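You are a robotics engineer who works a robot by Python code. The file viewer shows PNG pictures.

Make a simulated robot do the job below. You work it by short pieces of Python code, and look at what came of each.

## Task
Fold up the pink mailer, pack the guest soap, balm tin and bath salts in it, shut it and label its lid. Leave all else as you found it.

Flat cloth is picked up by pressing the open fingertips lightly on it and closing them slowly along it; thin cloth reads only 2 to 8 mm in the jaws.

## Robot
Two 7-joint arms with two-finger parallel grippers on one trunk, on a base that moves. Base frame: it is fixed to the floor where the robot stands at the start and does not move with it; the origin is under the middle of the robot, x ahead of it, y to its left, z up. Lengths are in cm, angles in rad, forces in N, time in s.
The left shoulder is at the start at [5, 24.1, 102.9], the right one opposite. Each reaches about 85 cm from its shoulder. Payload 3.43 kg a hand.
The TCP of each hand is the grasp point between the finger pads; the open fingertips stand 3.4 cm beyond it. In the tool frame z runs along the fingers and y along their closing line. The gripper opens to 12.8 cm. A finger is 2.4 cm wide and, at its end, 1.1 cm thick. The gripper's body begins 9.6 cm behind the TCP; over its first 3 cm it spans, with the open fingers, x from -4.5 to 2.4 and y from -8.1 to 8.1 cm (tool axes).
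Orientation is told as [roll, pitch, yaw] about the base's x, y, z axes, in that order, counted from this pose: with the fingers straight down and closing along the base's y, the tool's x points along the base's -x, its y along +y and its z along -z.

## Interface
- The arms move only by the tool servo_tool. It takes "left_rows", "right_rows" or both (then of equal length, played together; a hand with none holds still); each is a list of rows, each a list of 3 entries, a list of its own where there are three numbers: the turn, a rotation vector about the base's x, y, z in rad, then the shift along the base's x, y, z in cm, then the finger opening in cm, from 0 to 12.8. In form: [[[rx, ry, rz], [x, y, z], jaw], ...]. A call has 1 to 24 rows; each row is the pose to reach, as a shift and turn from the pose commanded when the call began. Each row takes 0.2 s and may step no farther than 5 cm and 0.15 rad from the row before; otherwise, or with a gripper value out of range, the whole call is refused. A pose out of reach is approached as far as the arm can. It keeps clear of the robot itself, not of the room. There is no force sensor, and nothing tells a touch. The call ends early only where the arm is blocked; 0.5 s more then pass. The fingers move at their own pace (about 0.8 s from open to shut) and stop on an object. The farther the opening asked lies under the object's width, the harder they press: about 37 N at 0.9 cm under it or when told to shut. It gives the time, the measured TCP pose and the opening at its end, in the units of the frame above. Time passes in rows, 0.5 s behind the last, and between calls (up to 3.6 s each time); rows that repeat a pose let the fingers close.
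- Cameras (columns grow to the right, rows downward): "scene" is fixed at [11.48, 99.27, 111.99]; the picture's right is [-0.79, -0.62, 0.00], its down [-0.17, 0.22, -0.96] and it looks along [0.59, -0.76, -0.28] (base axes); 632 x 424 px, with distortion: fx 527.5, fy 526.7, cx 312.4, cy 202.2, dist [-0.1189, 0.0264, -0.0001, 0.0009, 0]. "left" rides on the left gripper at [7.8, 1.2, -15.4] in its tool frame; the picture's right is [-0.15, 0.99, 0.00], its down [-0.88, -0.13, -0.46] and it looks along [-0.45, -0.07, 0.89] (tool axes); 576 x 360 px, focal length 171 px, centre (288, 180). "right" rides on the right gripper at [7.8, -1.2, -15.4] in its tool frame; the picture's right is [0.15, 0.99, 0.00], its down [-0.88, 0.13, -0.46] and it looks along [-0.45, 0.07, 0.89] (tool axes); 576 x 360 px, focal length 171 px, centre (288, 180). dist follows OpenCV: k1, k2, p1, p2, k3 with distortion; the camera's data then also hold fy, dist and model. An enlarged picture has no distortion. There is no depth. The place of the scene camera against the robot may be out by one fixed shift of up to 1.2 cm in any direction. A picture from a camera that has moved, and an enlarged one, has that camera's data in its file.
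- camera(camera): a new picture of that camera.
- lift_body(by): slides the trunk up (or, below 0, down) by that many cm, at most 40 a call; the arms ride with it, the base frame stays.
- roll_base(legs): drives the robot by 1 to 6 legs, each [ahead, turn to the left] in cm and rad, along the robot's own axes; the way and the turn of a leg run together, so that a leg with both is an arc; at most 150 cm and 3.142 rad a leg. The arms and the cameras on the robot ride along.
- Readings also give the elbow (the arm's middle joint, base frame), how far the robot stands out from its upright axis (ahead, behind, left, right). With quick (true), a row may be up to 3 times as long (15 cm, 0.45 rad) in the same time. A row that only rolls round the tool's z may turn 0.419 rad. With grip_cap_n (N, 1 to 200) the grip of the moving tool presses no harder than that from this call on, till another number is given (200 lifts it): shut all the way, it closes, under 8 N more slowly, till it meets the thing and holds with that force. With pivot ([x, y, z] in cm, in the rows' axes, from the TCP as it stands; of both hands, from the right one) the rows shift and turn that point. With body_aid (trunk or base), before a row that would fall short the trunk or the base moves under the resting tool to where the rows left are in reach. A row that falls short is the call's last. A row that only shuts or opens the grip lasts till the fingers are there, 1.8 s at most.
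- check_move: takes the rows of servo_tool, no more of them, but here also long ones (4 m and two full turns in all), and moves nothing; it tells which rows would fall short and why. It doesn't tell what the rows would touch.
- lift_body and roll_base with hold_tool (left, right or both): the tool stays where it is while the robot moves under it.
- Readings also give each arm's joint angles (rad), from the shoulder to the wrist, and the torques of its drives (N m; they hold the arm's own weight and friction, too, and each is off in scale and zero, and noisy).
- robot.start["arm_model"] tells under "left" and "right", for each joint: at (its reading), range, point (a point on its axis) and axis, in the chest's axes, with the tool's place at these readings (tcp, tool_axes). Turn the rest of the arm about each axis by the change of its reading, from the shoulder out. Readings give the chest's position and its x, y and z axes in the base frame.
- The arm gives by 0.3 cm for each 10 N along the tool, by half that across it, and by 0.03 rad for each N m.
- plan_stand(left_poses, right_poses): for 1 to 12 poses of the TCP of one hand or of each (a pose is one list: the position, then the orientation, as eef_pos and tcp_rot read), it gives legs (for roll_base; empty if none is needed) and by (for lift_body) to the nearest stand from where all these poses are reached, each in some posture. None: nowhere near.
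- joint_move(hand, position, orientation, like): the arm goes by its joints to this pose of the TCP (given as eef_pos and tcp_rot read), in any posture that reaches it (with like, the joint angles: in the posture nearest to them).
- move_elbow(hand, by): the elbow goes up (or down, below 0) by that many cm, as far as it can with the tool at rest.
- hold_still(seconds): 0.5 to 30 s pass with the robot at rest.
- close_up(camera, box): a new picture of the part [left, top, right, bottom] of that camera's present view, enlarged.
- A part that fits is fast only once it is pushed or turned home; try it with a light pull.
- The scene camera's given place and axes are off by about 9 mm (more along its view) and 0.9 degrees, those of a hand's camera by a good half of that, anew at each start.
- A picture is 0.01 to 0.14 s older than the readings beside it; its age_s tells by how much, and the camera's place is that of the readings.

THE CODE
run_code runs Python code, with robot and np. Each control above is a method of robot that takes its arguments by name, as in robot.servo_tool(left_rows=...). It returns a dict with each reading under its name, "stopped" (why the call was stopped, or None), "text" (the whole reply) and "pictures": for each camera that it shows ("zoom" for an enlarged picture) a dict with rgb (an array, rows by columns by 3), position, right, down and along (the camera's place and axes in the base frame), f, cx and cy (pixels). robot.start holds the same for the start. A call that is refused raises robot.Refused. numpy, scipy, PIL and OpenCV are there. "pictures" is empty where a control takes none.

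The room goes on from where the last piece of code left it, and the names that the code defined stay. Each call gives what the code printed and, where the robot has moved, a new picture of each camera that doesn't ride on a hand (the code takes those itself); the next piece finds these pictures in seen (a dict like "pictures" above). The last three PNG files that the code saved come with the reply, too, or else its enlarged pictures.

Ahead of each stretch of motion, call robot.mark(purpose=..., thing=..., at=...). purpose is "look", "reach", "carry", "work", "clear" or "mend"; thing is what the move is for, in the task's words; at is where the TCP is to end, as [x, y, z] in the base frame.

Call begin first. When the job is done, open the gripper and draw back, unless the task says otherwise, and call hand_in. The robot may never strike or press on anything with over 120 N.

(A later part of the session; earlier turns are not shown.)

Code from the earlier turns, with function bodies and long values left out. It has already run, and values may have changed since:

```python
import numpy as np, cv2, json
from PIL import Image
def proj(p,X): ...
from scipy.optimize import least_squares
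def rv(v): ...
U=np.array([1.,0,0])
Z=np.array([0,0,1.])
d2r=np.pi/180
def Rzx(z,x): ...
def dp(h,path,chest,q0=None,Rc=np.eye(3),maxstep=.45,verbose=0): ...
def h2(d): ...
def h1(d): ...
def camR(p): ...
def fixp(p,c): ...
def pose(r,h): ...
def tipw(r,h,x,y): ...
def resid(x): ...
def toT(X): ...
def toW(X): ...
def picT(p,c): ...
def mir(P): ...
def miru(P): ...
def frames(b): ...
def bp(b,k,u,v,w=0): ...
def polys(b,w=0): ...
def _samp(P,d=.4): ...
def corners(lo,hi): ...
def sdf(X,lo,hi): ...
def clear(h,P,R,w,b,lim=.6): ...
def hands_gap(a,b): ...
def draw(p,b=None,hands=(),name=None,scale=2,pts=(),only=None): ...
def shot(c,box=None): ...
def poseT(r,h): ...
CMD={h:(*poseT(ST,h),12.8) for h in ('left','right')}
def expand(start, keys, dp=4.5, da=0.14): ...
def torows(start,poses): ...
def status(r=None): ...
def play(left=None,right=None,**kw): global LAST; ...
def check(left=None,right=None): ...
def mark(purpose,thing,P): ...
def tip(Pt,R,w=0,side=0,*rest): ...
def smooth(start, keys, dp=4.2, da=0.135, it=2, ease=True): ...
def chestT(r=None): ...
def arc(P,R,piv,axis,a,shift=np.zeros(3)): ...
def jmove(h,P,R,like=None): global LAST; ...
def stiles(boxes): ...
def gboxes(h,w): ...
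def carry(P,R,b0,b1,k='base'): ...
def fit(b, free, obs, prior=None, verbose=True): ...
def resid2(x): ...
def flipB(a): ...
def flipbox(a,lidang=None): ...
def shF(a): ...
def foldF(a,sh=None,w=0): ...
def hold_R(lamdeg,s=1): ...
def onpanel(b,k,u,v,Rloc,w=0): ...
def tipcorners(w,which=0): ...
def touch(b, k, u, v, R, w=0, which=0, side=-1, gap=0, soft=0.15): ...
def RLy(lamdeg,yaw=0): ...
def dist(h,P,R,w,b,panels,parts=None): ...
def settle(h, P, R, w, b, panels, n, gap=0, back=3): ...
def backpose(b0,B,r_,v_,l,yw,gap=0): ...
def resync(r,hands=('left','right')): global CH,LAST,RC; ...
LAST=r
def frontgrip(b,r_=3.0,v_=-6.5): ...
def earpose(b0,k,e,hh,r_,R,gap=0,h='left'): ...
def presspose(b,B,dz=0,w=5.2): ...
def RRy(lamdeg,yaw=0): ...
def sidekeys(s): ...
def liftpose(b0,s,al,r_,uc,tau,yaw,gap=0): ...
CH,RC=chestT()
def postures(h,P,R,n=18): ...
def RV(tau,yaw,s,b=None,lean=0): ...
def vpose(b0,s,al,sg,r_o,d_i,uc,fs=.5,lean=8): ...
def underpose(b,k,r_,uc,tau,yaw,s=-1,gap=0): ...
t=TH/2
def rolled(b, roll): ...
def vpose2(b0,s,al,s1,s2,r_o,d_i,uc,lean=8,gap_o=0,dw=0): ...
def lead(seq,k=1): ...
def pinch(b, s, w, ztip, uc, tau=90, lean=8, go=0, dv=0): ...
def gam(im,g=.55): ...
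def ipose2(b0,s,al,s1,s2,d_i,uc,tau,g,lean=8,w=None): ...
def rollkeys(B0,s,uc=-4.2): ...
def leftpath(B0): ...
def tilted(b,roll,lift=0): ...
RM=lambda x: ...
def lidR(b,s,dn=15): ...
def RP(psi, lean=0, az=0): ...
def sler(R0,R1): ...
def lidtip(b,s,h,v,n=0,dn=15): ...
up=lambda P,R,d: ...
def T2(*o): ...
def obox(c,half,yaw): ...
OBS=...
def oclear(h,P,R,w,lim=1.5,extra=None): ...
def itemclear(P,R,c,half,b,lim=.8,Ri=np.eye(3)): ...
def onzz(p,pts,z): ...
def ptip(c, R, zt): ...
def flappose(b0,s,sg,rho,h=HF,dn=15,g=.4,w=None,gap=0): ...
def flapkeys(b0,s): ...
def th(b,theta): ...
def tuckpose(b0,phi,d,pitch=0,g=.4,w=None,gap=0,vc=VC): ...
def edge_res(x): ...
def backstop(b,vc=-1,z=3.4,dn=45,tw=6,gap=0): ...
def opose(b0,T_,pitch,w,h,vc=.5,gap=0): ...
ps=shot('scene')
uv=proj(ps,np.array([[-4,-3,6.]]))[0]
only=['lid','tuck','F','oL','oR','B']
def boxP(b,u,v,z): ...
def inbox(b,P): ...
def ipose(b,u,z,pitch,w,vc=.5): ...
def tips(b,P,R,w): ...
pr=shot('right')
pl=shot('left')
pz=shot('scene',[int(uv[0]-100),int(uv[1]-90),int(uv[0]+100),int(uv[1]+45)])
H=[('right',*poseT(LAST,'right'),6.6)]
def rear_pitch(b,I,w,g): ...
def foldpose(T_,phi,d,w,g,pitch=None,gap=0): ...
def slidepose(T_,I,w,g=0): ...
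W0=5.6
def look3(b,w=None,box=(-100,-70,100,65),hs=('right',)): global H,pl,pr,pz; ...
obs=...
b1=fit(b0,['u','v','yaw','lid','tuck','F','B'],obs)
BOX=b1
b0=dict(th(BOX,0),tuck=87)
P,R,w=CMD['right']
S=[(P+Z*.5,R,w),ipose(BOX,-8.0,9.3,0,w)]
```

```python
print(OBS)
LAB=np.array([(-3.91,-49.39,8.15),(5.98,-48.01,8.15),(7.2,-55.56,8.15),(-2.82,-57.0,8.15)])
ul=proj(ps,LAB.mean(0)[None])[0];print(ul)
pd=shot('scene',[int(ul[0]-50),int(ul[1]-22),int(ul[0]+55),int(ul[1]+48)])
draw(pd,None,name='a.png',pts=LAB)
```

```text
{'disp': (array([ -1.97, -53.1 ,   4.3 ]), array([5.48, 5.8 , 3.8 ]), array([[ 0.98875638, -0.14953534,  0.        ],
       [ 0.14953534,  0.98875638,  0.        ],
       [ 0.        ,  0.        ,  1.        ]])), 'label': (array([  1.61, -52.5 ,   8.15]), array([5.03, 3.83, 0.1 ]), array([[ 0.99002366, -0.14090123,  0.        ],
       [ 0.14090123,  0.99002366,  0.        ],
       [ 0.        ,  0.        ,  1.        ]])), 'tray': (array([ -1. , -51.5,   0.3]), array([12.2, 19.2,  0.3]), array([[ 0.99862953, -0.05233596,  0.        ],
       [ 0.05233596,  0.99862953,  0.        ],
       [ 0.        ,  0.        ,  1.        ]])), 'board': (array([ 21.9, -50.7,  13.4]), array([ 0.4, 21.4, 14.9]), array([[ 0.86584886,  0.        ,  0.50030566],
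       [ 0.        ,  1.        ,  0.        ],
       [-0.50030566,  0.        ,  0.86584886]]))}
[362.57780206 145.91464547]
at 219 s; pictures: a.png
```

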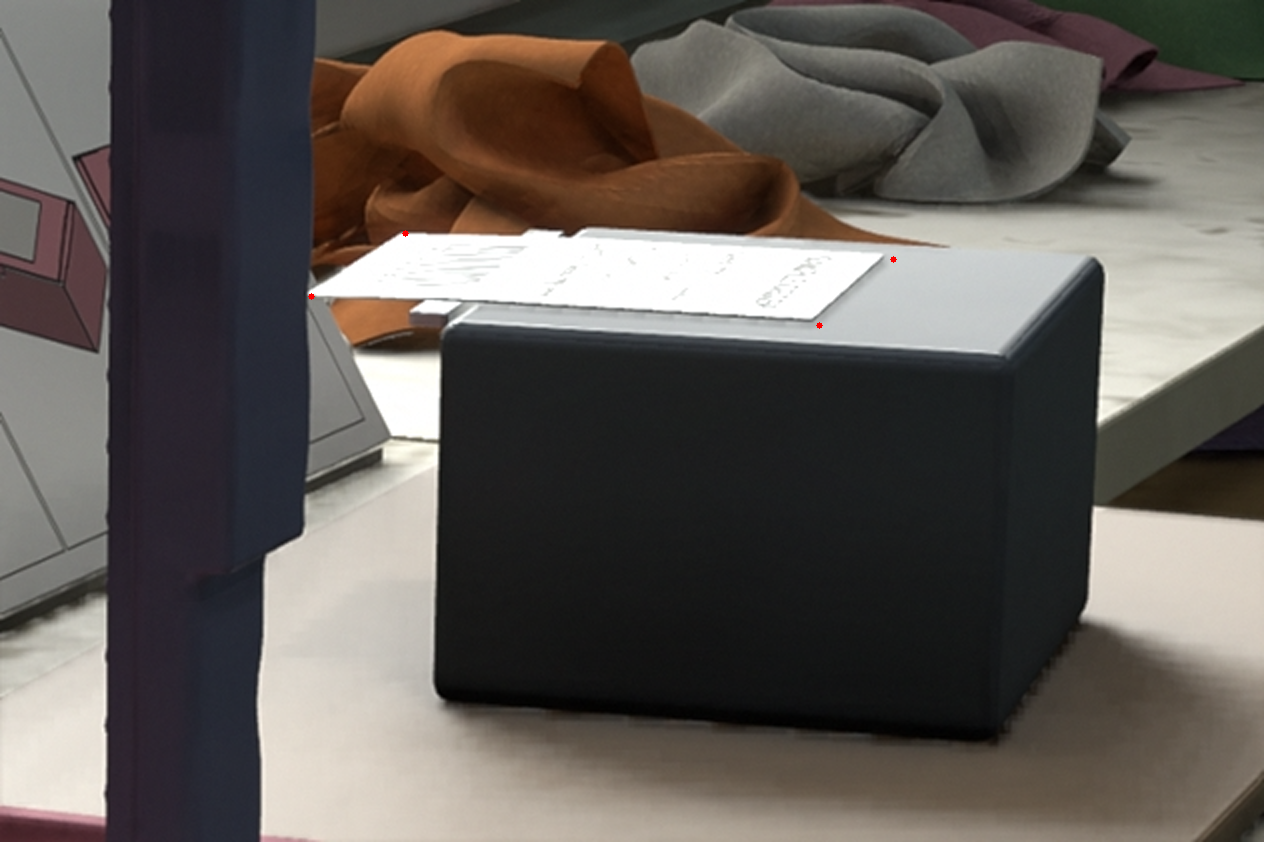

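```python
LC=LAB.mean(0);LY=8.1
La=np.array([np.cos(LY*d2r),np.sin(LY*d2r),0]);Lb=np.cross(Z,La)
def Rh(az,dn,camside,roll=0):
    # fingers toward azimuth az, dn below level; camera to the hand's left (+1) or right (-1)
    z=np.array([np.cos(az*d2r)*np.cos(dn*d2r),np.sin(az*d2r)*np.cos(dn*d2r),-np.sin(dn*d2r)])
    x=camside*np.array([-np.sin(az*d2r),np.cos(az*d2r),0]);return rv(z*roll*d2r)@Rzx(z,x)
print(np.array(LAST['right_joint angles']).round(2))
for cs in (1,-1):
  for daz in (0,10,20):
    R=Rh(-90+LY+daz,4,cs);P=tip(LC+La*4.35-Lb*.3,R)
    print('pick cs',cs,daz,P.round(1),'wrist',(P-25*R[:,2]).round(1),np.linalg.norm(P-25*R[:,2]-np.array([-43.7,-30.8,40.2])).round(1),oclear('right',P,R,2.5,1.0),clear('right',P,R,2.5,b0,2))
    postures('right',P,R)
  R=Rh(90+2,5,cs);P=tip(boxP(BOX,-4.3,-1.65,8.7),R)
  print('place',cs,P.round(1));postures('right',P,R)
```

```text
[ 1.5   0.14 -1.58  1.64 -1.65  1.56 -0.1 ]
pick cs 1 0 [  5.5 -48.8   8.4] wrist [  2.  -24.1  10.1] 55.1 {'f-:label': 0.88, 'F-:label': 0.88} {'rail:table': 1.77}
    [ 1.4  -0.38  2.56  1.03  2.14 -1.2  -2.12] [ 33. -14.  -6.]
    [ 1.37  0.25 -2.46  1.03  0.89 -1.85 -2.16] [ 34. -31.  -8.]
    [ 1.24  0.36 -2.11  1.03  0.54 -1.97 -2.3 ] [ 33. -34. -11.]
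    [ 0.71  0.35 -0.99  1.03 -0.6  -1.95 -2.85] [ 25. -33. -22.]
    [ 0.58  0.24 -0.65  1.03 -0.94 -1.83 -2.98] [ 23. -30. -24.]
    [ 1.4  -0.38  2.56  1.03 -1.    1.2   1.02] [ 33. -14.  -6.]
    [ 1.37  0.25 -2.46  1.03 -2.25  1.85  0.98] [ 34. -31.  -8.]
    [ 1.24  0.36 -2.11  1.03 -2.6   1.97  0.84] [ 33. -34. -11.]
    [ 0.71  0.35 -0.99  1.03  2.54  1.95  0.29] [ 25. -33. -22.]
    [ 0.58  0.24 -0.65  1.03  2.2   1.83  0.16] [ 23. -30. -24.]
    [ 0.5   0.09 -0.33  1.03  1.88  1.68  0.08] [ 22. -26. -26.]
pick cs 1 10 [  4.9 -49.    8.4] wrist [ -2.8 -25.2  10.1] 51.0 {'f-:disp': 0.58, 'f-:label': 0.85, 'F-:disp': 0.24, 'F-:label': 0.85} {'rail:table': 1.77}
    [ 1.43  0.34 -2.5   1.29  0.76 -1.84 -2.07] [ 34. -33.  -6.]
    [ 1.27  0.48 -2.16  1.29  0.42 -1.96 -2.25] [ 32. -37. -10.]
    [ 0.81  0.55 -1.35  1.29 -0.33 -1.98 -2.71] [ 25. -39. -19.]
    [ 0.59  0.47 -0.96  1.29 -0.67 -1.88 -2.91] [ 22. -37. -23.]
    [ 1.43  0.34 -2.5   1.29 -2.39  1.84  1.08] [ 34. -33.  -6.]
    [ 1.27  0.48 -2.16  1.29 -2.72  1.96  0.89] [ 32. -37. -10.]
    [ 0.81  0.55 -1.35  1.29  2.82  1.98  0.43] [ 25. -39. -19.]
    [ 0.59  0.47 -0.96  1.29  2.47  1.88  0.23] [ 22. -37. -23.]
    [ 0.43  0.33 -0.62  1.29  2.16  1.72  0.09] [ 19. -33. -26.]
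    [ 0.34  0.14 -0.32  1.29  1.87  1.53 -0.  ] [ 17. -28. -28.]
pick cs 1 20 [  4.4 -49.2   8.4] wrist [ -7.4 -27.2  10.1] 47.3 {'f-:disp': -0.12, 'f-:label': 0.85, 'F-:disp': -0.71, 'F-:label': 0.85} {'rail:table': 1.77}
    [ 1.47  0.42 -2.56  1.48  0.59 -1.83 -2.  ] [ 33. -36.  -5.]
    [ 1.29  0.58 -2.21  1.48  0.27 -1.93 -2.23] [ 30. -40.  -9.]
    [ 1.03  0.68 -1.79  1.48 -0.08 -1.95 -2.49] [ 26. -42. -13.]
    [ 0.73  0.68 -1.34  1.48 -0.42 -1.89 -2.73] [ 22. -42. -19.]
    [ 0.47  0.58 -0.93  1.48 -0.73 -1.76 -2.94] [ 18. -40. -23.]
    [ 1.47  0.42 -2.56  1.48 -2.55  1.83  1.14] [ 33. -36.  -5.]
    [ 0.73  0.68 -1.34  1.48  2.72  1.89  0.41] [ 22. -42. -19.]
    [ 0.47  0.58 -0.93  1.48  2.41  1.76  0.2 ] [ 18. -40. -23.]
    [ 0.29  0.41 -0.58  1.48  2.14  1.58  0.05] [ 15. -36. -27.]
    [ 0.19  0.2  -0.29  1.48  1.89  1.36 -0.06] [ 13. -30. -30.]
place 1 [-7.4 -8.3  9. ]
    [ 0.15  0.03  0.02  1.51  1.51 -1.62  0.1 ] [ 12. -25. -30.]
    [ 1.34  0.66 -2.26  1.51 -2.55 -0.89 -1.07] [ 29. -42.  -7.]
    [ 0.74  0.77 -1.33  1.51  2.8  -0.83 -0.44] [ 21. -44. -17.]
    [ 0.46  0.66 -0.89  1.51  2.38 -0.95 -0.17] [ 17. -42. -22.]
    [ 0.27  0.48 -0.53  1.51  2.04 -1.15 -0.  ] [ 14. -38. -26.]
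    [ 0.18  0.26 -0.24  1.51  1.77 -1.38  0.08] [ 12. -32. -29.]
    [ 1.34  0.66 -2.26  1.51  0.59  0.89  2.07] [ 29. -42.  -7.]
    [ 1.06  0.77 -1.82  1.51  0.14  0.8   2.37] [ 25. -44. -12.]
    [ 0.74  0.77 -1.33  1.51 -0.34  0.83  2.7 ] [ 21. -44. -17.]
    [ 0.46  0.66 -0.89  1.51 -0.76  0.95  2.97] [ 17. -42. -22.]
pick cs -1 0 [  5.5 -48.8   8.4] wrist [  2.  -24.1  10.1] 55.1 {'f+:label': 0.88, 'F+:label': 0.88} {'rail:table': 1.77}
    [ 1.4  -0.38  2.56  1.03  2.14 -1.2   1.02] [ 33. -14.  -6.]
    [ 1.37  0.25 -2.46  1.03  0.89 -1.85  0.98] [ 34. -31.  -8.]
    [ 1.24  0.36 -2.11  1.03  0.54 -1.97  0.84] [ 33. -34. -11.]
    [ 0.71  0.35 -0.99  1.03 -0.6  -1.95  0.29] [ 25. -33. -22.]
    [ 0.58  0.24 -0.65  1.03 -0.94 -1.83  0.16] [ 23. -30. -24.]
    [ 0.5   0.09 -0.33  1.03 -1.26 -1.68  0.08] [ 22. -26. -26.]
    [ 1.4  -0.38  2.56  1.03 -1.    1.2  -2.12] [ 33. -14.  -6.]
    [ 1.37  0.25 -2.46  1.03 -2.25  1.85 -2.16] [ 34. -31.  -8.]
    [ 1.24  0.36 -2.11  1.03 -2.6   1.97 -2.3 ] [ 33. -34. -11.]
    [ 0.71  0.35 -0.99  1.03  2.54  1.95 -2.85] [ 25. -33. -22.]
    [ 0.58  0.24 -0.65  1.03  2.2   1.83 -2.98] [ 23. -30. -24.]
pick cs -1 10 [  4.9 -49.    8.4] wrist [ -2.8 -25.2  10.1] 51.0 {'f+:disp': 0.58, 'f+:label': 0.85, 'F+:disp': 0.24, 'F+:label': 0.85} {'rail:table': 1.77}
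    [ 1.43  0.34 -2.5   1.29  0.76 -1.84  1.08] [ 34. -33.  -6.]
    [ 1.27  0.48 -2.16  1.29  0.42 -1.96  0.89] [ 32. -37. -10.]
    [ 0.81  0.55 -1.35  1.29 -0.33 -1.98  0.43] [ 25. -39. -19.]
    [ 0.59  0.47 -0.96  1.29 -0.67 -1.88  0.23] [ 22. -37. -23.]
    [ 0.43  0.33 -0.62  1.29 -0.99 -1.72  0.09] [ 19. -33. -26.]
    [ 0.34  0.14 -0.32  1.29 -1.27 -1.53 -0.  ] [ 17. -28. -28.]
    [ 1.43  0.34 -2.5   1.29 -2.39  1.84 -2.07] [ 34. -33.  -6.]
    [ 1.27  0.48 -2.16  1.29 -2.72  1.96 -2.25] [ 32. -37. -10.]
    [ 0.81  0.55 -1.35  1.29  2.82  1.98 -2.71] [ 25. -39. -19.]
    [ 0.59  0.47 -0.96  1.29  2.47  1.88 -2.91] [ 22. -37. -23.]
pick cs -1 20 [  4.4 -49.2   8.4] wrist [ -7.4 -27.2  10.1] 47.3 {'f+:disp': -0.12, 'f+:label': 0.85, 'F+:disp': -0.71, 'F+:label': 0.85} {'rail:table': 1.77}
    [ 1.47  0.42 -2.56  1.48  0.59 -1.83  1.14] [ 33. -36.  -5.]
    [ 1.29  0.58 -2.21  1.48  0.27 -1.93  0.91] [ 30. -40.  -9.]
    [ 1.03  0.68 -1.79  1.48 -0.08 -1.95  0.66] [ 26. -42. -13.]
    [ 0.73  0.68 -1.34  1.48 -0.42 -1.89  0.41] [ 22. -42. -19.]
    [ 0.47  0.58 -0.93  1.48 -0.73 -1.76  0.2 ] [ 18. -40. -23.]
    [ 0.29  0.41 -0.58  1.48 -1.   -1.58  0.05] [ 15. -36. -27.]
    [ 0.19  0.2  -0.29  1.48 -1.25 -1.36 -0.06] [ 13. -30. -30.]
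    [ 1.47  0.42 -2.56  1.48 -2.55  1.83 -2.  ] [ 33. -36.  -5.]
    [ 0.73  0.68 -1.34  1.48  2.72  1.89 -2.73] [ 22. -42. -19.]
    [ 0.47  0.58 -0.93  1.48  2.41  1.76 -2.94] [ 18. -40. -23.]
place -1 [-7.4 -8.3  9. ]
    [ 1.34  0.66 -2.26  1.51 -2.55 -0.89  2.07] [ 29. -42.  -7.]
    [ 0.74  0.77 -1.33  1.51  2.8  -0.83  2.7 ] [ 21. -44. -17.]
    [ 0.46  0.66 -0.89  1.51  2.38 -0.95  2.97] [ 17. -42. -22.]
    [ 0.15  0.03  0.02  1.51 -1.63  1.62  0.1 ] [ 12. -25. -30.]
    [ 1.34  0.66 -2.26  1.51  0.59  0.89 -1.07] [ 29. -42.  -7.]
    [ 1.06  0.77 -1.82  1.51  0.14  0.8  -0.77] [ 25. -44. -12.]
    [ 0.74  0.77 -1.33  1.51 -0.34  0.83 -0.44] [ 21. -44. -17.]
    [ 0.46  0.66 -0.89  1.51 -0.76  0.95 -0.17] [ 17. -42. -22.]
    [ 0.27  0.48 -0.53  1.51 -1.1   1.15 -0.  ] [ 14. -38. -26.]
    [ 0.18  0.26 -0.24  1.51 -1.37  1.38  0.08] [ 12. -32. -29.]
at 219 s; pictures: none, as the robot has not moved
```

```python
BOX=dict(th(dict(BOX,B=92),-1.7),tuck=86,F=84)
q0=np.array(LAST['right_joint angles'])
def pickpose(back=0,up=0,cs=1,daz=0,dn=4,da=0):
    R=Rh(-90+LY+daz,dn,cs);return tip(LC+La*(4.35+da)+Lb*(-.3+back)+Z*up,R),R
def wrist(P,R):return P-25*R[:,2]
R0=RP(90+BOX['yaw'],15,BOX['yaw'])
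Ppre,Rpre=pickpose(back=6.5,up=.3)
K=[(boxP(BOX,-7,0,15),R0,4),
   (np.array([-6,-16,19.]),rv(U*-25*d2r)@RP(55,8),3),
   (np.array([0,-31,14.]),rv(Z*8*d2r)@rv(U*-60*d2r)@RP(15),3),
   (Ppre+np.array([-.5,3,.8]),rv(La*6*d2r)@Rpre,3),(Ppre,Rpre,3),(*pickpose(),3)]
S=smooth(CMD['right'],K)
print(len(S));res,qs=dp('right',[(s[0],s[1]) for s in S],CH,q0,RC,verbose=2);print(res)
check(right=S)
for s in S[::2]:print(s[0].round(1),wrist(s[0],s[1]).round(1),clear('right',*s,BOX,2),oclear('right',*s,2),hands_gap(CMD['left'],s))
```

```text
20
0 [ 1.49  0.16 -1.6   1.72 -1.73  1.54 -0.03] [ 36. -27.  -3.]
2 [ 1.7   0.17 -1.75  1.9  -1.74  1.5   0.27] [ 36. -27.   4.]
4 [ 1.81  0.18 -1.83  1.86 -1.61  1.56  0.39] [ 35. -28.   7.]
6 [ 1.9   0.18 -1.94  1.78 -1.49  1.61  0.49] [ 34. -28.   9.]
8 [ 1.92  0.16 -2.06  1.74 -1.51  1.66  0.62] [ 34. -27.  10.]
10 [ 1.89  0.13 -2.2   1.68 -1.58  1.72  0.77] [ 35. -26.   9.]
12 [ 1.83  0.08 -2.34  1.56 -1.63  1.76  0.89] [ 35. -25.   6.]
14 [ 1.67  0.09 -2.41  1.4  -1.8   1.86  1.  ] [ 36. -26.   2.]
16 [ 1.48  0.1  -2.47  1.16 -2.01  1.91  1.05] [ 36. -26.  -4.]
18 [ 1.37  0.22 -2.46  1.04 -2.23  1.88  0.99] [ 35. -30.  -7.]
('ok', 0.09, 4.4)
right 20 rows: every row is in reach
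[-9.1 -3.  13.4] [-11.   -3.1  38.3] {} {} 5.3
[-9.5 -5.7 15.7] [-15.9  -3.8  39.8] {} {} 8.5
[ -8.  -10.2  17.2] [-13.7  -4.4  40.8] {} {} 9.4
[ -6.4 -14.8  18.5] [-10.7  -5.2  41.2] {} {} 7.1
[ -4.6 -19.6  17.8] [-8.8 -6.1 38.4] {} {} 5.5
[ -2.6 -24.4  16.2] [-7.  -7.1 33.7] {} {} 4.0
[ -0.7 -29.2  14.6] [-4.4 -8.7 28.5] {} {} 6.6
[  1.5 -34.1  12.3] [ -2.  -11.3  21.9] {} {} 7.0
[  3.9 -39.5   9.7] [  0.3 -15.2  14.1] {} {} 9.0
[  5.3 -47.2   8.5] [  1.7 -22.5  10.2] {'rail:table': 1.86} {'f+:label': 1.47, 'f-:disp': 1.31, 'f-:label': 1.17, 'F-:disp': 1.25, 'rail:tray': 1.26} 14.2
at 219 s; pictures: scene
```

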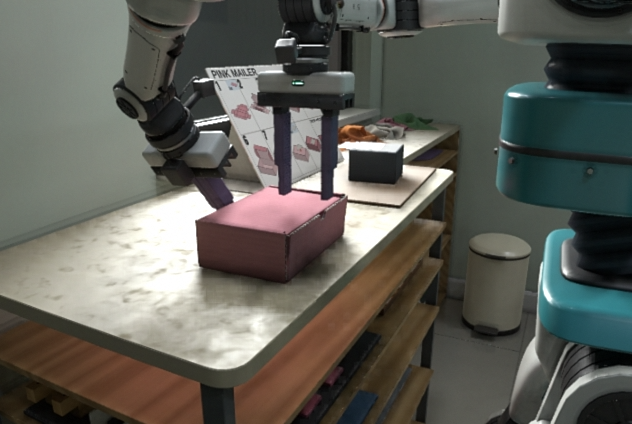

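```python
def armclear(P,R):
    # wrist housing as a ball of 6 cm against the box
    X=inbox(BOX,wrist(P,R));return round(float(sdf(X[None],(-7.8,-11,0),(7.2,11,7.3))[0]-6),1)
SQ=[ipose(BOX,-8.35,8.2,6,W0,1.0),ipose(BOX,-8.45,6.9,12,W0,1.5),ipose(BOX,-8.1,6.15,16,W0,1.7),ipose(BOX,-7.45,6.1,16,W0,1.7),ipose(BOX,-6.95,6.1,16,W0,1.7)]
for s in SQ:print(clear('right',*s,BOX,.6))
Ppre,Rpre=pickpose(back=6.0,up=.2,dn=22)
K=[ipose(BOX,-8.4,6.6,16,W0,1.5),ipose(BOX,-8.6,11,14,W0,0),
   (np.array([-7,-17,18.]),rv(U*-22*d2r)@RP(58,8),4.5),
   (np.array([-.5,-32,15.]),rv(Z*8*d2r)@rv(U*-50*d2r)@RP(18),4),(Ppre,Rpre,4)]
SA=smooth(SQ[-1],K,it=1)
SB=smooth(SA[-1],[(*pickpose(back=2.5,dn=12),3.4),(*pickpose(),2.4)],dp=2,da=.08)
S=SQ+SA+SB
print(len(SA),len(SB));res,qs=dp('right',[(s[0],s[1]) for s in S],CH,q0,RC,verbose=3);print(res)
check(right=S)
for s in SA+SB:print(s[0].round(1),wrist(s[0],s[1]).round(1),armclear(s[0],s[1]),clear('right',*s,BOX,1.2),oclear('right',*s,1.2),hands_gap(CMD['left'],s))
```

```text
{}
{}
{'f-:F': 0.38}
{'f-:F': -0.24, 'f-:tuck': 0.57}
{'f-:F': -0.65, 'f-:lid': 0.21, 'f-:tuck': 0.09}
16 5
0 [ 1.45  0.14 -1.61  1.72 -1.8   1.54  0.  ] [ 36. -26.  -4.]
3 [ 1.54  0.1  -1.79  1.81 -1.93  1.41  0.19] [ 36. -25.  -1.]
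6 [ 1.73  0.16 -1.79  1.9  -1.72  1.41  0.23] [ 36. -27.   4.]
9 [ 1.87  0.22 -1.91  1.88 -1.55  1.51  0.41] [ 34. -29.   9.]
12 [ 1.93  0.25 -2.07  1.82 -1.52  1.6   0.6 ] [ 34. -30.  10.]
15 [ 1.86  0.26 -2.2   1.7  -1.66  1.73  0.79] [ 34. -31.   7.]
18 [ 1.68  0.3  -2.31  1.48 -1.93  1.8   0.95] [ 35. -32.   2.]
21 [ 1.53  0.3  -2.35  1.27 -2.11  1.82  1.01] [ 35. -32.  -3.]
24 [ 1.38  0.27 -2.42  1.07 -2.26  1.86  0.98] [ 34. -31.  -7.]
('ok', 0.14, 5.0)
right 26 rows: every row is in reach
[-9.8 -2.4 12. ] [-16.4  -2.6  36.2] 23.3 {'f-:F': 1.04} {} 5.8
[-9.7 -4.7 15.1] [-15.8  -3.9  39.3] 26.4 {} {} 7.2
[-9.1 -7.5 15.9] [-15.   -4.7  40. ] 27.0 {} {} 8.5
[ -8.5 -10.2  16.5] [-14.   -5.4  40.4] 27.2 {} {} 9.5
[ -7.9 -12.9  17.1] [-12.8  -6.3  40.7] 27.4 {} {} 10.0
[ -7.3 -15.6  17.6] [-11.3  -7.2  40.8] 27.5 {} {} 8.4
[ -6.4 -18.4  17.7] [-10.1  -8.1  40.1] 26.8 {} {} 7.6
[ -5.2 -21.1  17.2] [-9.2 -8.9 38.6] 25.3 {} {} 7.3
[ -4.  -23.8  16.6] [-8.1 -9.8 36.9] 23.6 {} {} 6.9
[ -2.9 -26.5  16.1] [ -6.7 -10.7  35.1] 21.8 {} {} 6.5
[ -1.7 -29.2  15.6] [ -5.1 -11.8  33.1] 19.8 {} {} 8.0
[ -0.5 -32.1  14.8] [ -3.4 -13.1  30.9] 17.6 {} {} 9.3
[  1.  -35.3  13.4] [ -2.1 -15.   27.7] 14.4 {} {} 8.9
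[  2.5 -38.5  11.8] [ -0.8 -17.   24.1] 11.1 {} {} 10.9
[  4.1 -41.8  10.3] [  0.7 -19.2  20.5] 8.2 {} {} 14.4
[  4.7 -43.1   9.6] [  1.4 -20.2  19. ] 7.2 {} {} 15.8
[  4.8 -44.    9.4] [  1.5 -20.6  17.7] 6.3 {} {} 15.6
[  5.  -45.5   9.1] [  1.6 -21.5  15.5] 5.1 {} {} 15.0
[  5.2 -46.9   8.8] [  1.7 -22.5  13.2] 4.4 {} {'f-:label': 1.11} 14.9
[  5.4 -48.3   8.5] [  1.9 -23.6  11. ] 4.4 {} {'f-:label': 0.85, 'F-:label': 1.15} 15.3
[  5.5 -48.8   8.4] [  2.  -24.1  10.1] 4.6 {} {'f+:label': 1.1, 'f-:label': 0.84, 'F-:label': 0.84, 'rail:tray': 1.17} 15.7
at 219 s; pictures: scene
```

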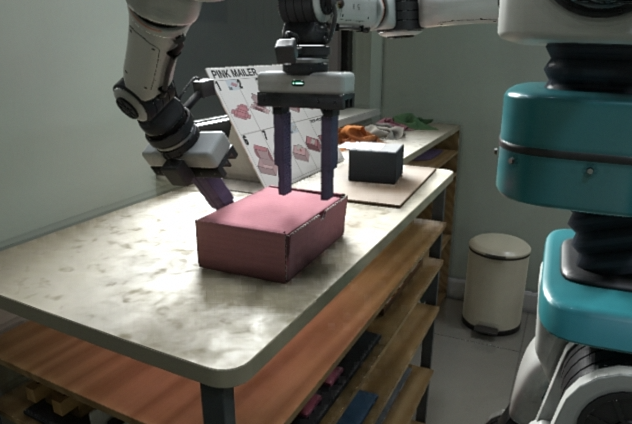

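```python
Pp,Rp=pickpose()
def swing(mid=55,roll=0):
    K=[(Pp+La*2+Z*2.5,Rp,0),(np.array([6,-46,16.]),Rh(-75,20,1),0),(np.array([3,-37,20.]),Rh(-45,mid*.85,1),0),(np.array([-1,-28,20.]),Rh(0,mid,1),0),(np.array([-5,-19,18.]),Rh(50,mid*.7,1),0),(np.array([-7.4,-11,14.]),Rh(85,14,1),0),(np.array([-7.4,-8.3,9.3]),Rh(92,5,1,10),0)]
    return smooth((Pp,Rp,0),K)
for mid in (20,35,50,65):
    SW=swing(mid);res,qq=dp('right',[(s[0],s[1]) for s in SW],CH,qs[-1],RC,verbose=3 if mid==50 else 0);print(mid,len(SW),res)
    idx=[4,8,14,20,25];SS=[S[i] for i in idx]+SW[1::2]
    print(robot.check_move(right_rows=torows(CMD['right'],SS[:23]+[SW[-1]]))['text'])
```

```text
20 26 ('break', 10)
right hand would fall short: row 11, 12, 13, 14, 15, 16, 17, 18, 19 (row 11: joint 3, 5 at its end (1 is at the shoulder); short by 2.4 cm and 0.209 rad; another posture of the arm reaches the last pose; with body_aid the robot looks for a place from which the rows are in reach)
35 27 ('break', 13)
every row is in reach
0 [ 1.43  0.28 -2.42  1.08 -2.27  1.86  0.94] [ 35. -31.  -6.]
3 [ 1.78  0.5  -2.33  1.66 -2.21  1.78  0.88] [ 33. -38.   4.]
6 [ 1.91  0.68 -2.21  1.99 -2.22  1.64  0.69] [ 29. -42.   7.]
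9 [ 2.02  0.8  -2.22  2.21 -2.26  1.43  0.46] [ 26. -45.   9.]
12 [ 2.15  0.88 -2.32  2.33 -2.29  1.14  0.19] [ 23. -47.  10.]
15 [ 2.02  1.06 -2.26  2.41 -2.47  0.91 -0.13] [ 20. -50.   6.]
18 [ 1.95  1.17 -2.3   2.39 -2.62  0.54 -0.41] [ 18. -52.   4.]
21 [ 1.76  1.15 -2.26  2.23 -2.68  0.08 -0.67] [ 19. -52.   1.]
24 [ 1.57  0.95 -2.24  1.93 -2.64 -0.44 -0.9 ] [ 24. -48.  -1.]
27 [ 1.35  0.66 -2.26  1.52 -2.55 -0.88 -0.9 ] [ 30. -42.  -7.]
50 28 ('ok', 0.05, 7.2)
every row is in reach
65 30 ('ok', 0.09, 6.5)
every row is in reach
at 219 s; pictures: scene
```

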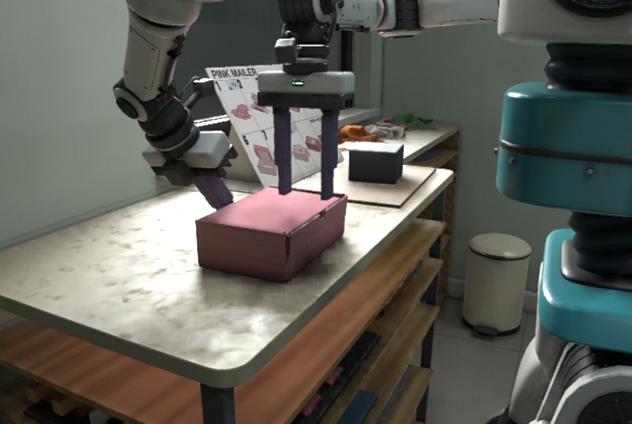

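```python
mark('work','pink mailer: square the front wall',SQ[-1][0])
play(right=SQ);status()
pz0=shot('scene',[int(uv[0]-85),int(uv[1]-50),int(uv[0]+75),int(uv[1]+57)]);draw(pz0,None,name='c.png')
S=[ipose(BOX,-8.0,6.4,16,W0,1.6)]+SA
mark('reach','label',S[-1][0])
play(right=S);status()
pr=shot('right');pz=shot('scene',[int(uv[0]-85),int(uv[1]-50),int(uv[0]+75),int(uv[1]+57)])
H=[('right',*poseT(LAST,'right'),LAST['right_width'])]
draw(pz,None,name='a.png');draw(pr,None,H,name='b.png',pts=LAB)
```

```text
left P [ 5.17 -1.69  6.11] err [0.13 0.19 0.07] [-0.002 -0.004  0.003] w 0.0 q [ 1.61  0.35 -2.17  1.13 -0.52  0.86 -1.35] m 0.40
right P [-8.97 -1.49 10.05] err [-0.39  0.15 -0.09] [-0.002  0.011  0.002] w 5.63 q [ 1.5   0.1  -1.71  1.8  -1.94  1.48  0.14] m 0.51
left P [ 4.97 -1.73  6.03] err [-0.08  0.14 -0.01] [-0.002 -0.003  0.007] w 0.0 q [ 1.6   0.35 -2.17  1.14 -0.52  0.86 -1.35] m 0.40
right P [  4.62 -43.21   9.61] err [-0.05 -0.09 -0.01] [ 0.002 -0.004 -0.003] w 3.95 q [ 1.61  0.29 -2.4   1.33 -2.    1.77  1.03] m 0.16
at 225 s; pictures: scene, c.png, a.png, b.png
```

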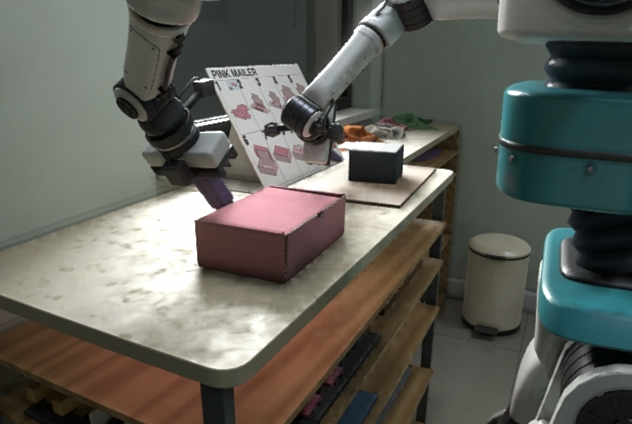

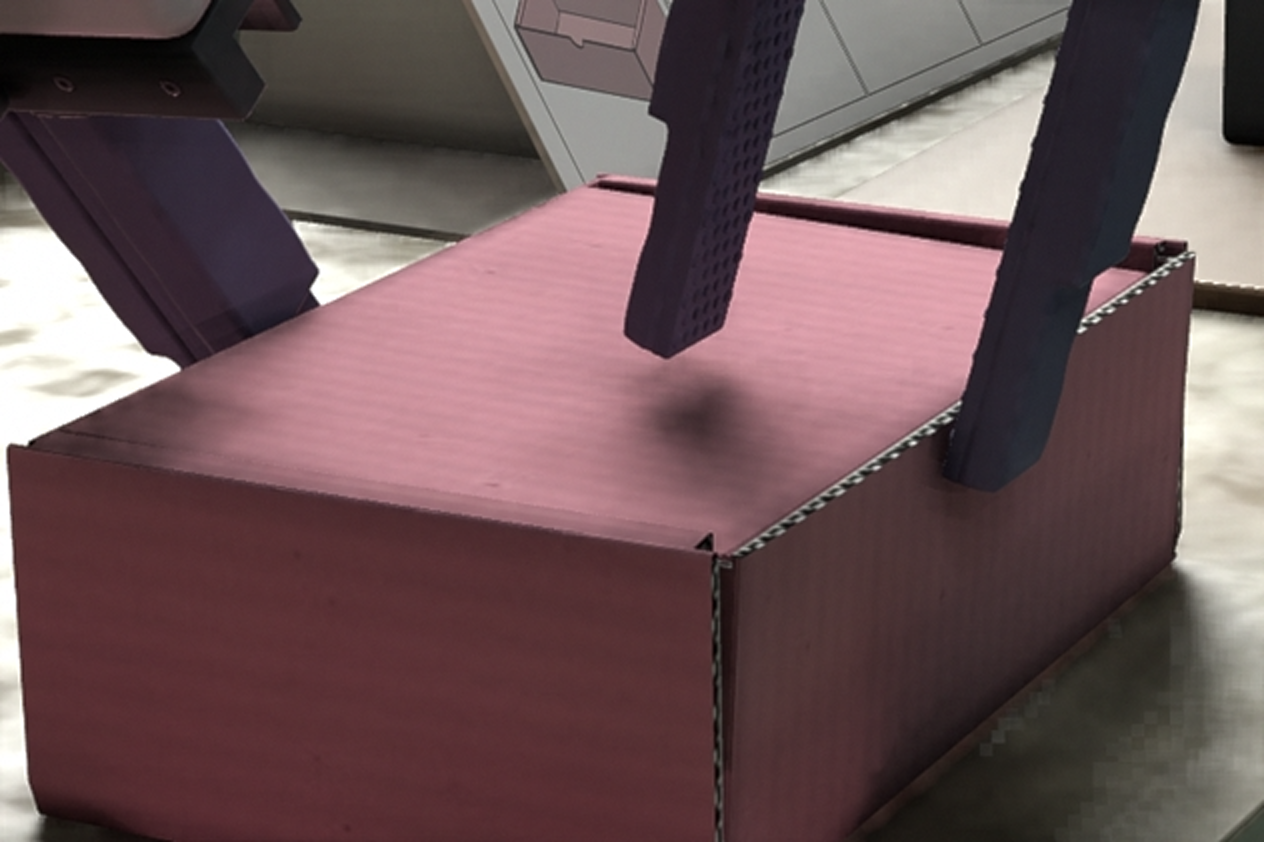

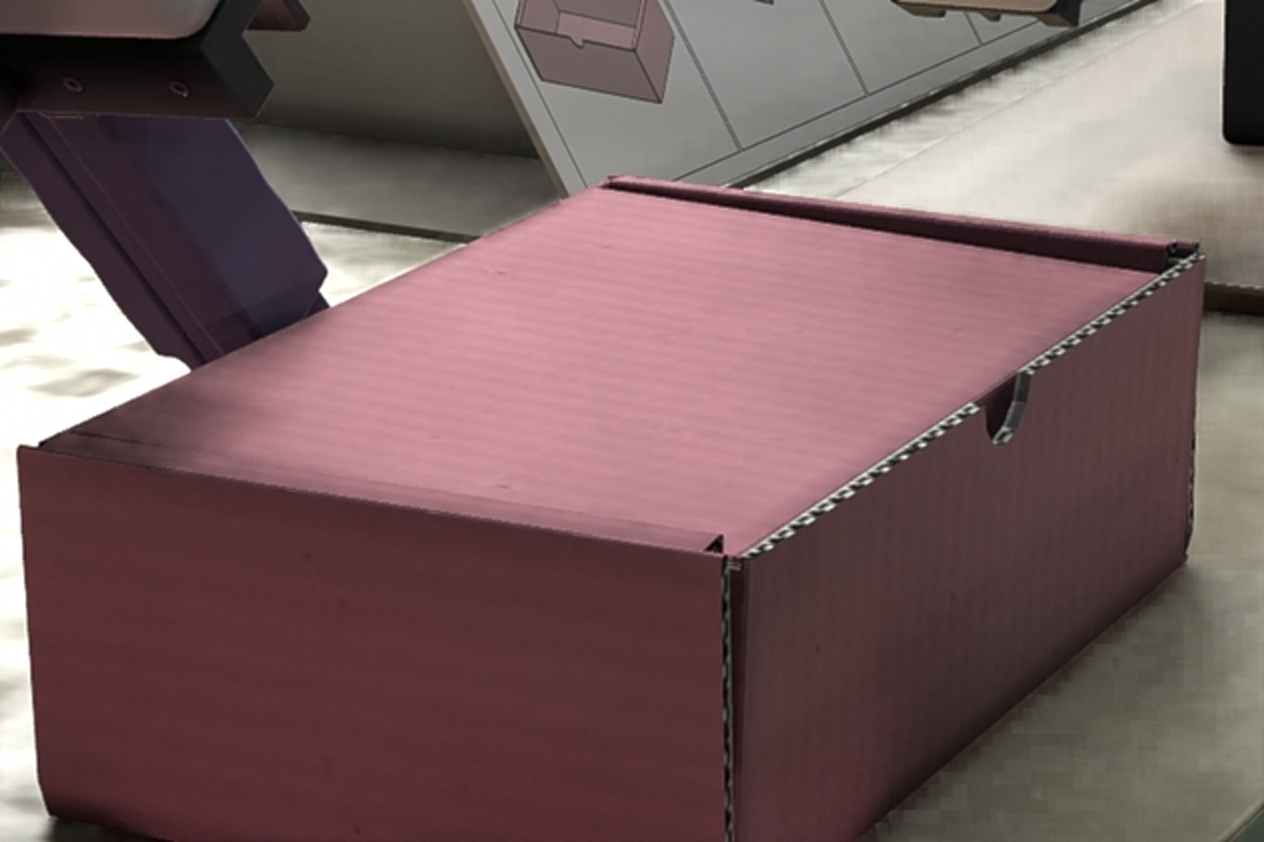

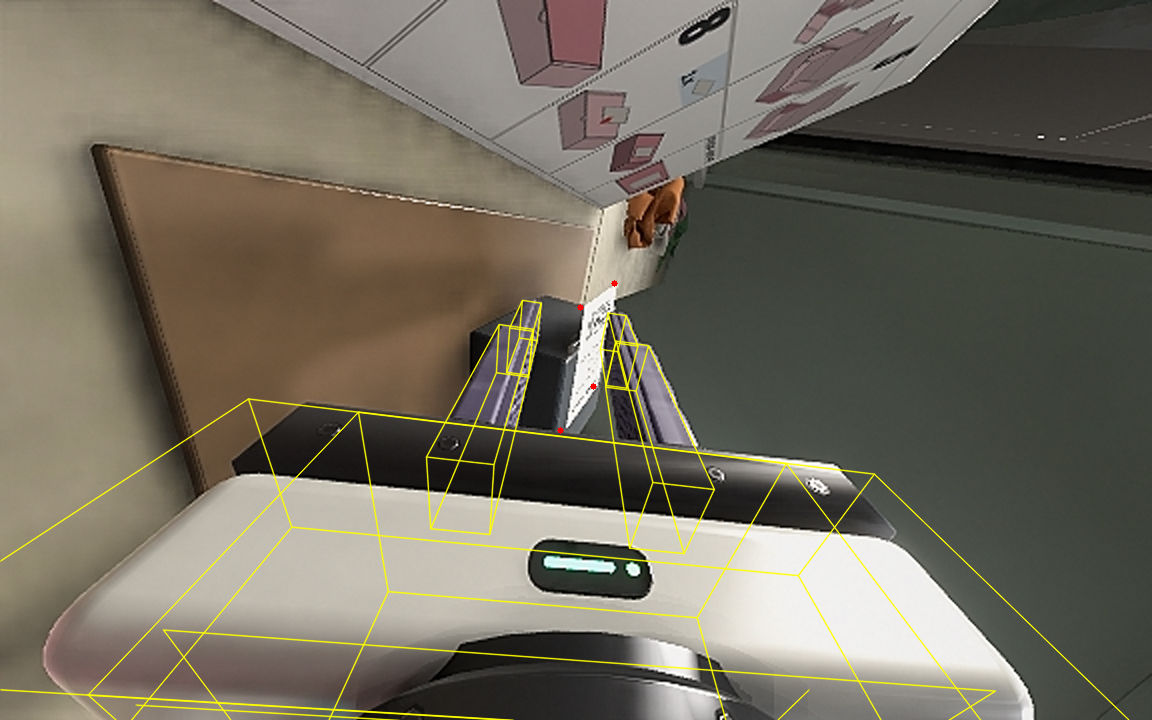

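```python
pz1=shot('right',[245,130,345,225]);draw(pz1,None,H,name='a.png',pts=LAB)
pd=shot('scene',[int(ul[0]-55),int(ul[1]-25),int(ul[0]+50),int(ul[1]+45)]);draw(pd,None,H,name='b.png',pts=LAB)
pb=shot('right',[265,10,375,105]);Image.fromarray(np.asarray(pb['rgb']).astype(np.uint8)).rotate(90,expand=True).resize((900,1040)).save('c.png')
print(pz1['rgb'].shape,pz1['position'])
```

```text
(360, 576, 3) [  9.99842337 -27.32315768  14.71017164]
at 225 s; pictures: a.png, b.png, c.png
```

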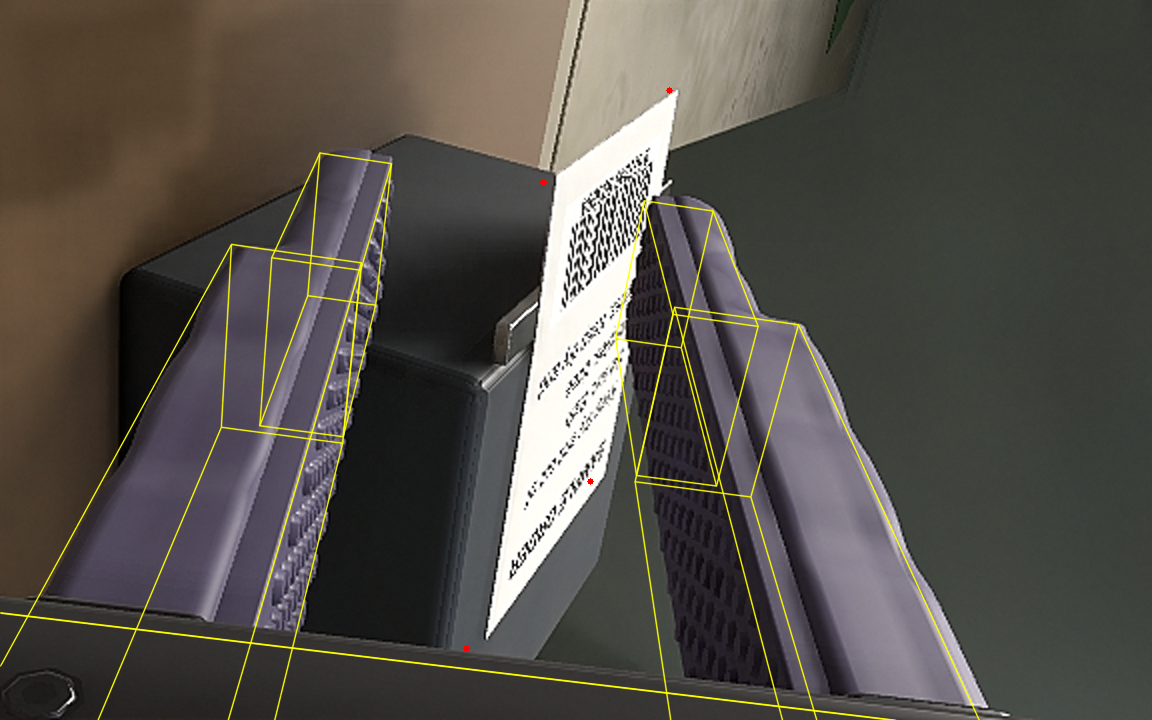

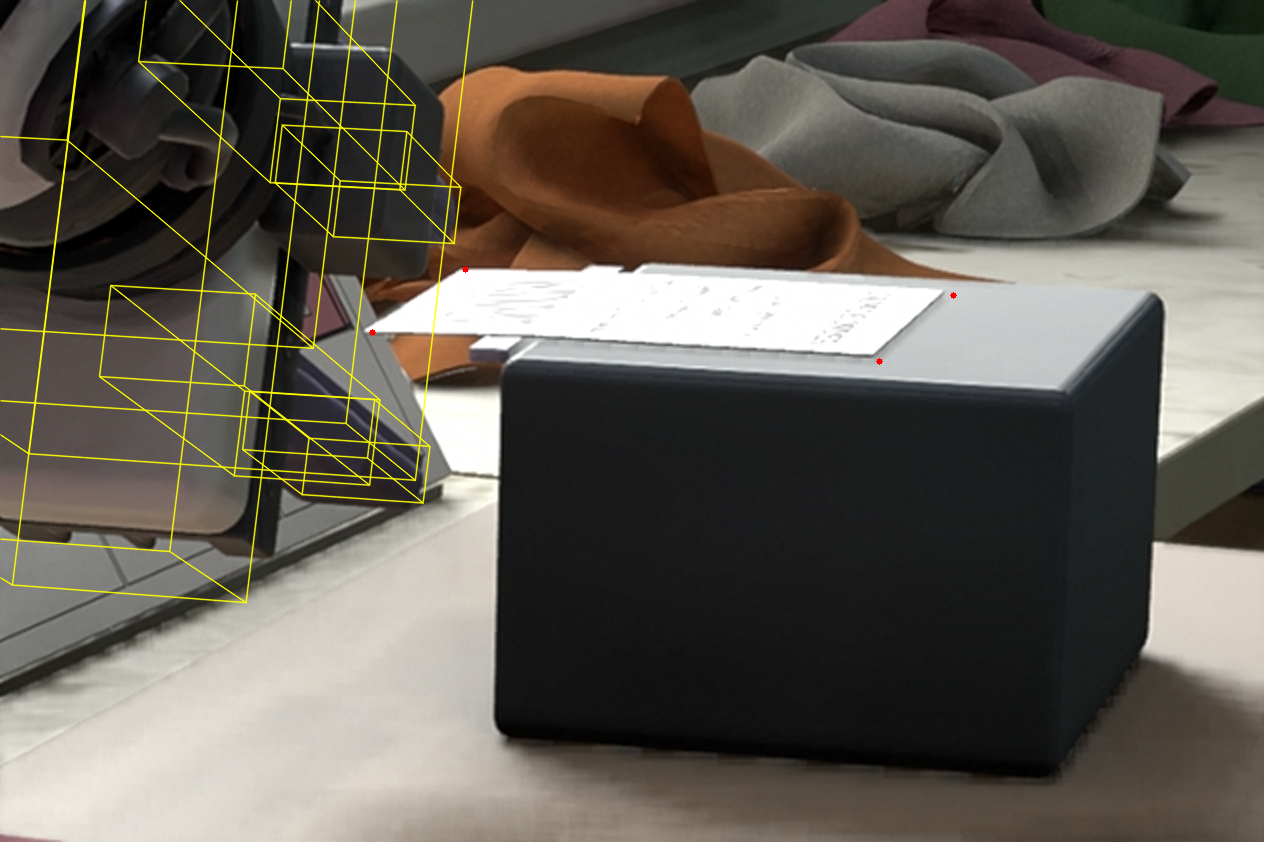

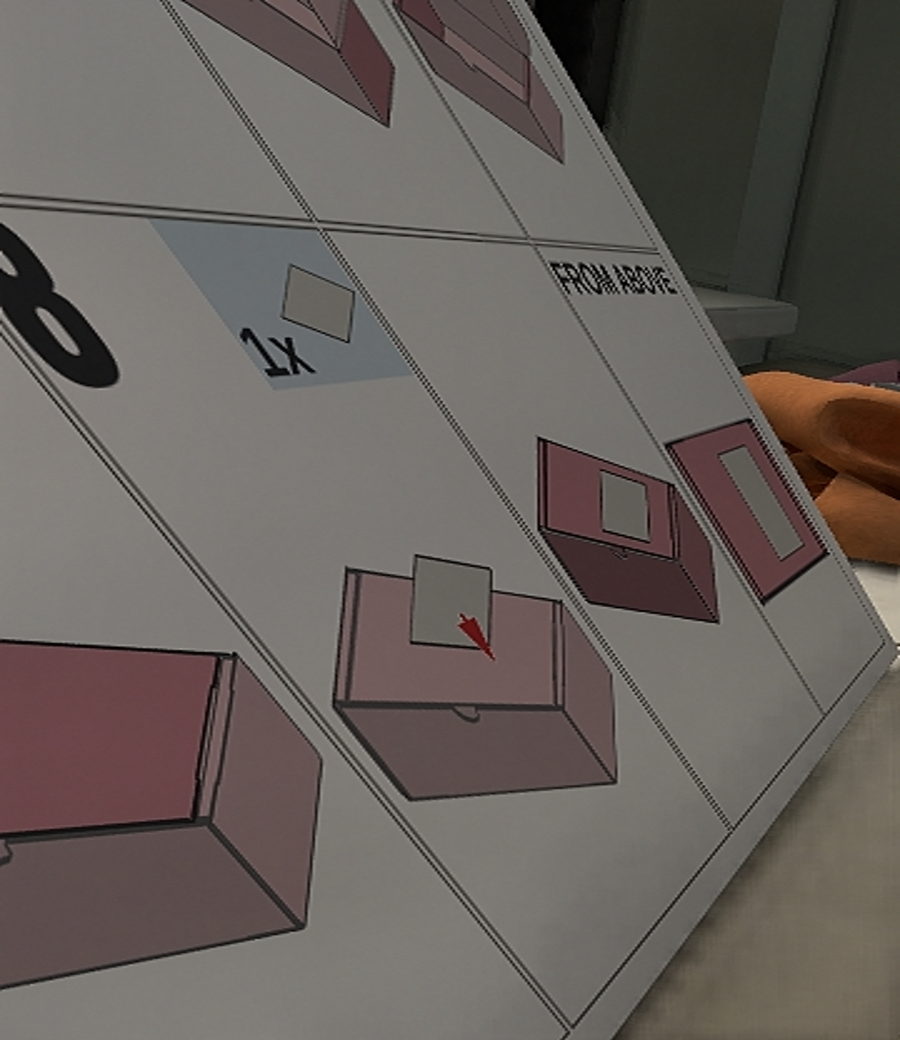

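```python
for n,a,b_ in [('FL',(556,175),(366,333)),('FR',(678,90),(463,269)),('NL',(486,639),(873,355)),('NR',(603,477),(944,290)),('liptop',(511,326),(471,349)),('lipbot',(494,326),(471,361))]:
    print(n,T2((pz1,*a),(pd,*b_)))
# rigid label fit
def labcorn(x):
    R=rv(Z*x[3]*d2r);return np.array([[5.05,3.81,0],[5.05,-3.81,0],[-5.05,3.81,0],[-5.05,-3.81,0]])@R.T+x[:3]
o1=np.array([(556,175),(678,90),(486,639),(603,477)]);o2=np.array([(366,333),(463,269),(873,355),(944,290)])
def res(x):
    X=labcorn(x);out=[]
    for p,o,wt in((pz1,o1,1),(pd,o2,.5)):
        d=(X-p['position'])@p['along'];out.append(wt*((proj(p,X)-(o+.5)/2)*d[:,None]/p['f']).ravel())
    return np.concatenate(out)
s=least_squares(res,[*LC,8]);print(s.x,s.fun.round(2))
```

```text
FL (array([  6.14, -48.16,   8.2 ]), [0.1, 0.1])
FR (array([  7.25, -55.6 ,   8.24]), [0.08, 0.08])
NL (array([ -3.7 , -49.66,   8.32]), [0.11, 0.11])
NR (array([ -2.61, -57.03,   8.34]), [0.1, 0.1])
liptop (array([  3.6 , -47.37,   8.21]), [0.1, 0.1])
lipbot (array([  3.55, -47.24,   7.98]), [0.07, 0.07])
[  1.74143579 -52.7069572    8.31029659   8.72872449] [ 0.02 -0.02  0.03 -0.07 -0.11  0.05 -0.07 -0.05  0.01 -0.11  0.   -0.09
  0.08 -0.05  0.07 -0.05]
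at 225 s; pictures: none, as the robot has not moved
```

```python
LC=np.array([1.74,-52.7,8.12]);LY=8.6
La=np.array([np.cos(LY*d2r),np.sin(LY*d2r),0]);Lb=np.cross(Z,La)
Pp,Rp=pickpose(dn=3,da=-.08)
SB=smooth(CMD['right'],[(*pickpose(back=2.5,dn=11,da=0),3.2),(Pp,Rp,2.0)],dp=2.2,da=.09)
for s in SB:print(s[0].round(1),s[2],armclear(s[0],s[1]),oclear('right',*s,1.0))
check(right=SB)
mark('reach','label',Pp)
play(right=SB);status()
pz1=shot('right',[245,130,345,225]);H=[('right',*poseT(LAST,'right'),LAST['right_width'])];draw(pz1,None,name='a.png')
pd=shot('scene',[int(ul[0]-55),int(ul[1]-25),int(ul[0]+50),int(ul[1]+45)]);draw(pd,None,name='b.png')
```

```text
[  4.8 -44.    9.4] 3.792769391761925 6.3 {}
[  5.  -45.5   9. ] 3.446106712650126 5.0 {}
[  5.3 -47.    8.7] 2.9905563116386857 4.3 {}
[  5.4 -48.4   8.4] 2.284812556117933 4.3 {'f-:label': 0.76, 'F-:label': 0.96}
[  5.5 -49.    8.3] 1.9999999999999998 4.6 {'f+:label': 0.87, 'f-:label': 0.7, 'F-:label': 0.7, 'rail:tray': 0.91}
right 5 rows: every row is in reach
left P [ 4.97 -1.73  6.03] err [-0.08  0.14 -0.01] [-0.002 -0.003  0.007] w 0.0 q [ 1.61  0.36 -2.17  1.14 -0.52  0.86 -1.35] m 0.40
right P [  5.38 -48.95   8.29] err [-0.12  0.05 -0.01] [-0.002 -0.004 -0.002] w 2.54 q [ 1.4   0.27 -2.46  1.08 -2.26  1.88  0.99] m 0.10
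at 227 s; pictures: scene, a.png, b.png
```

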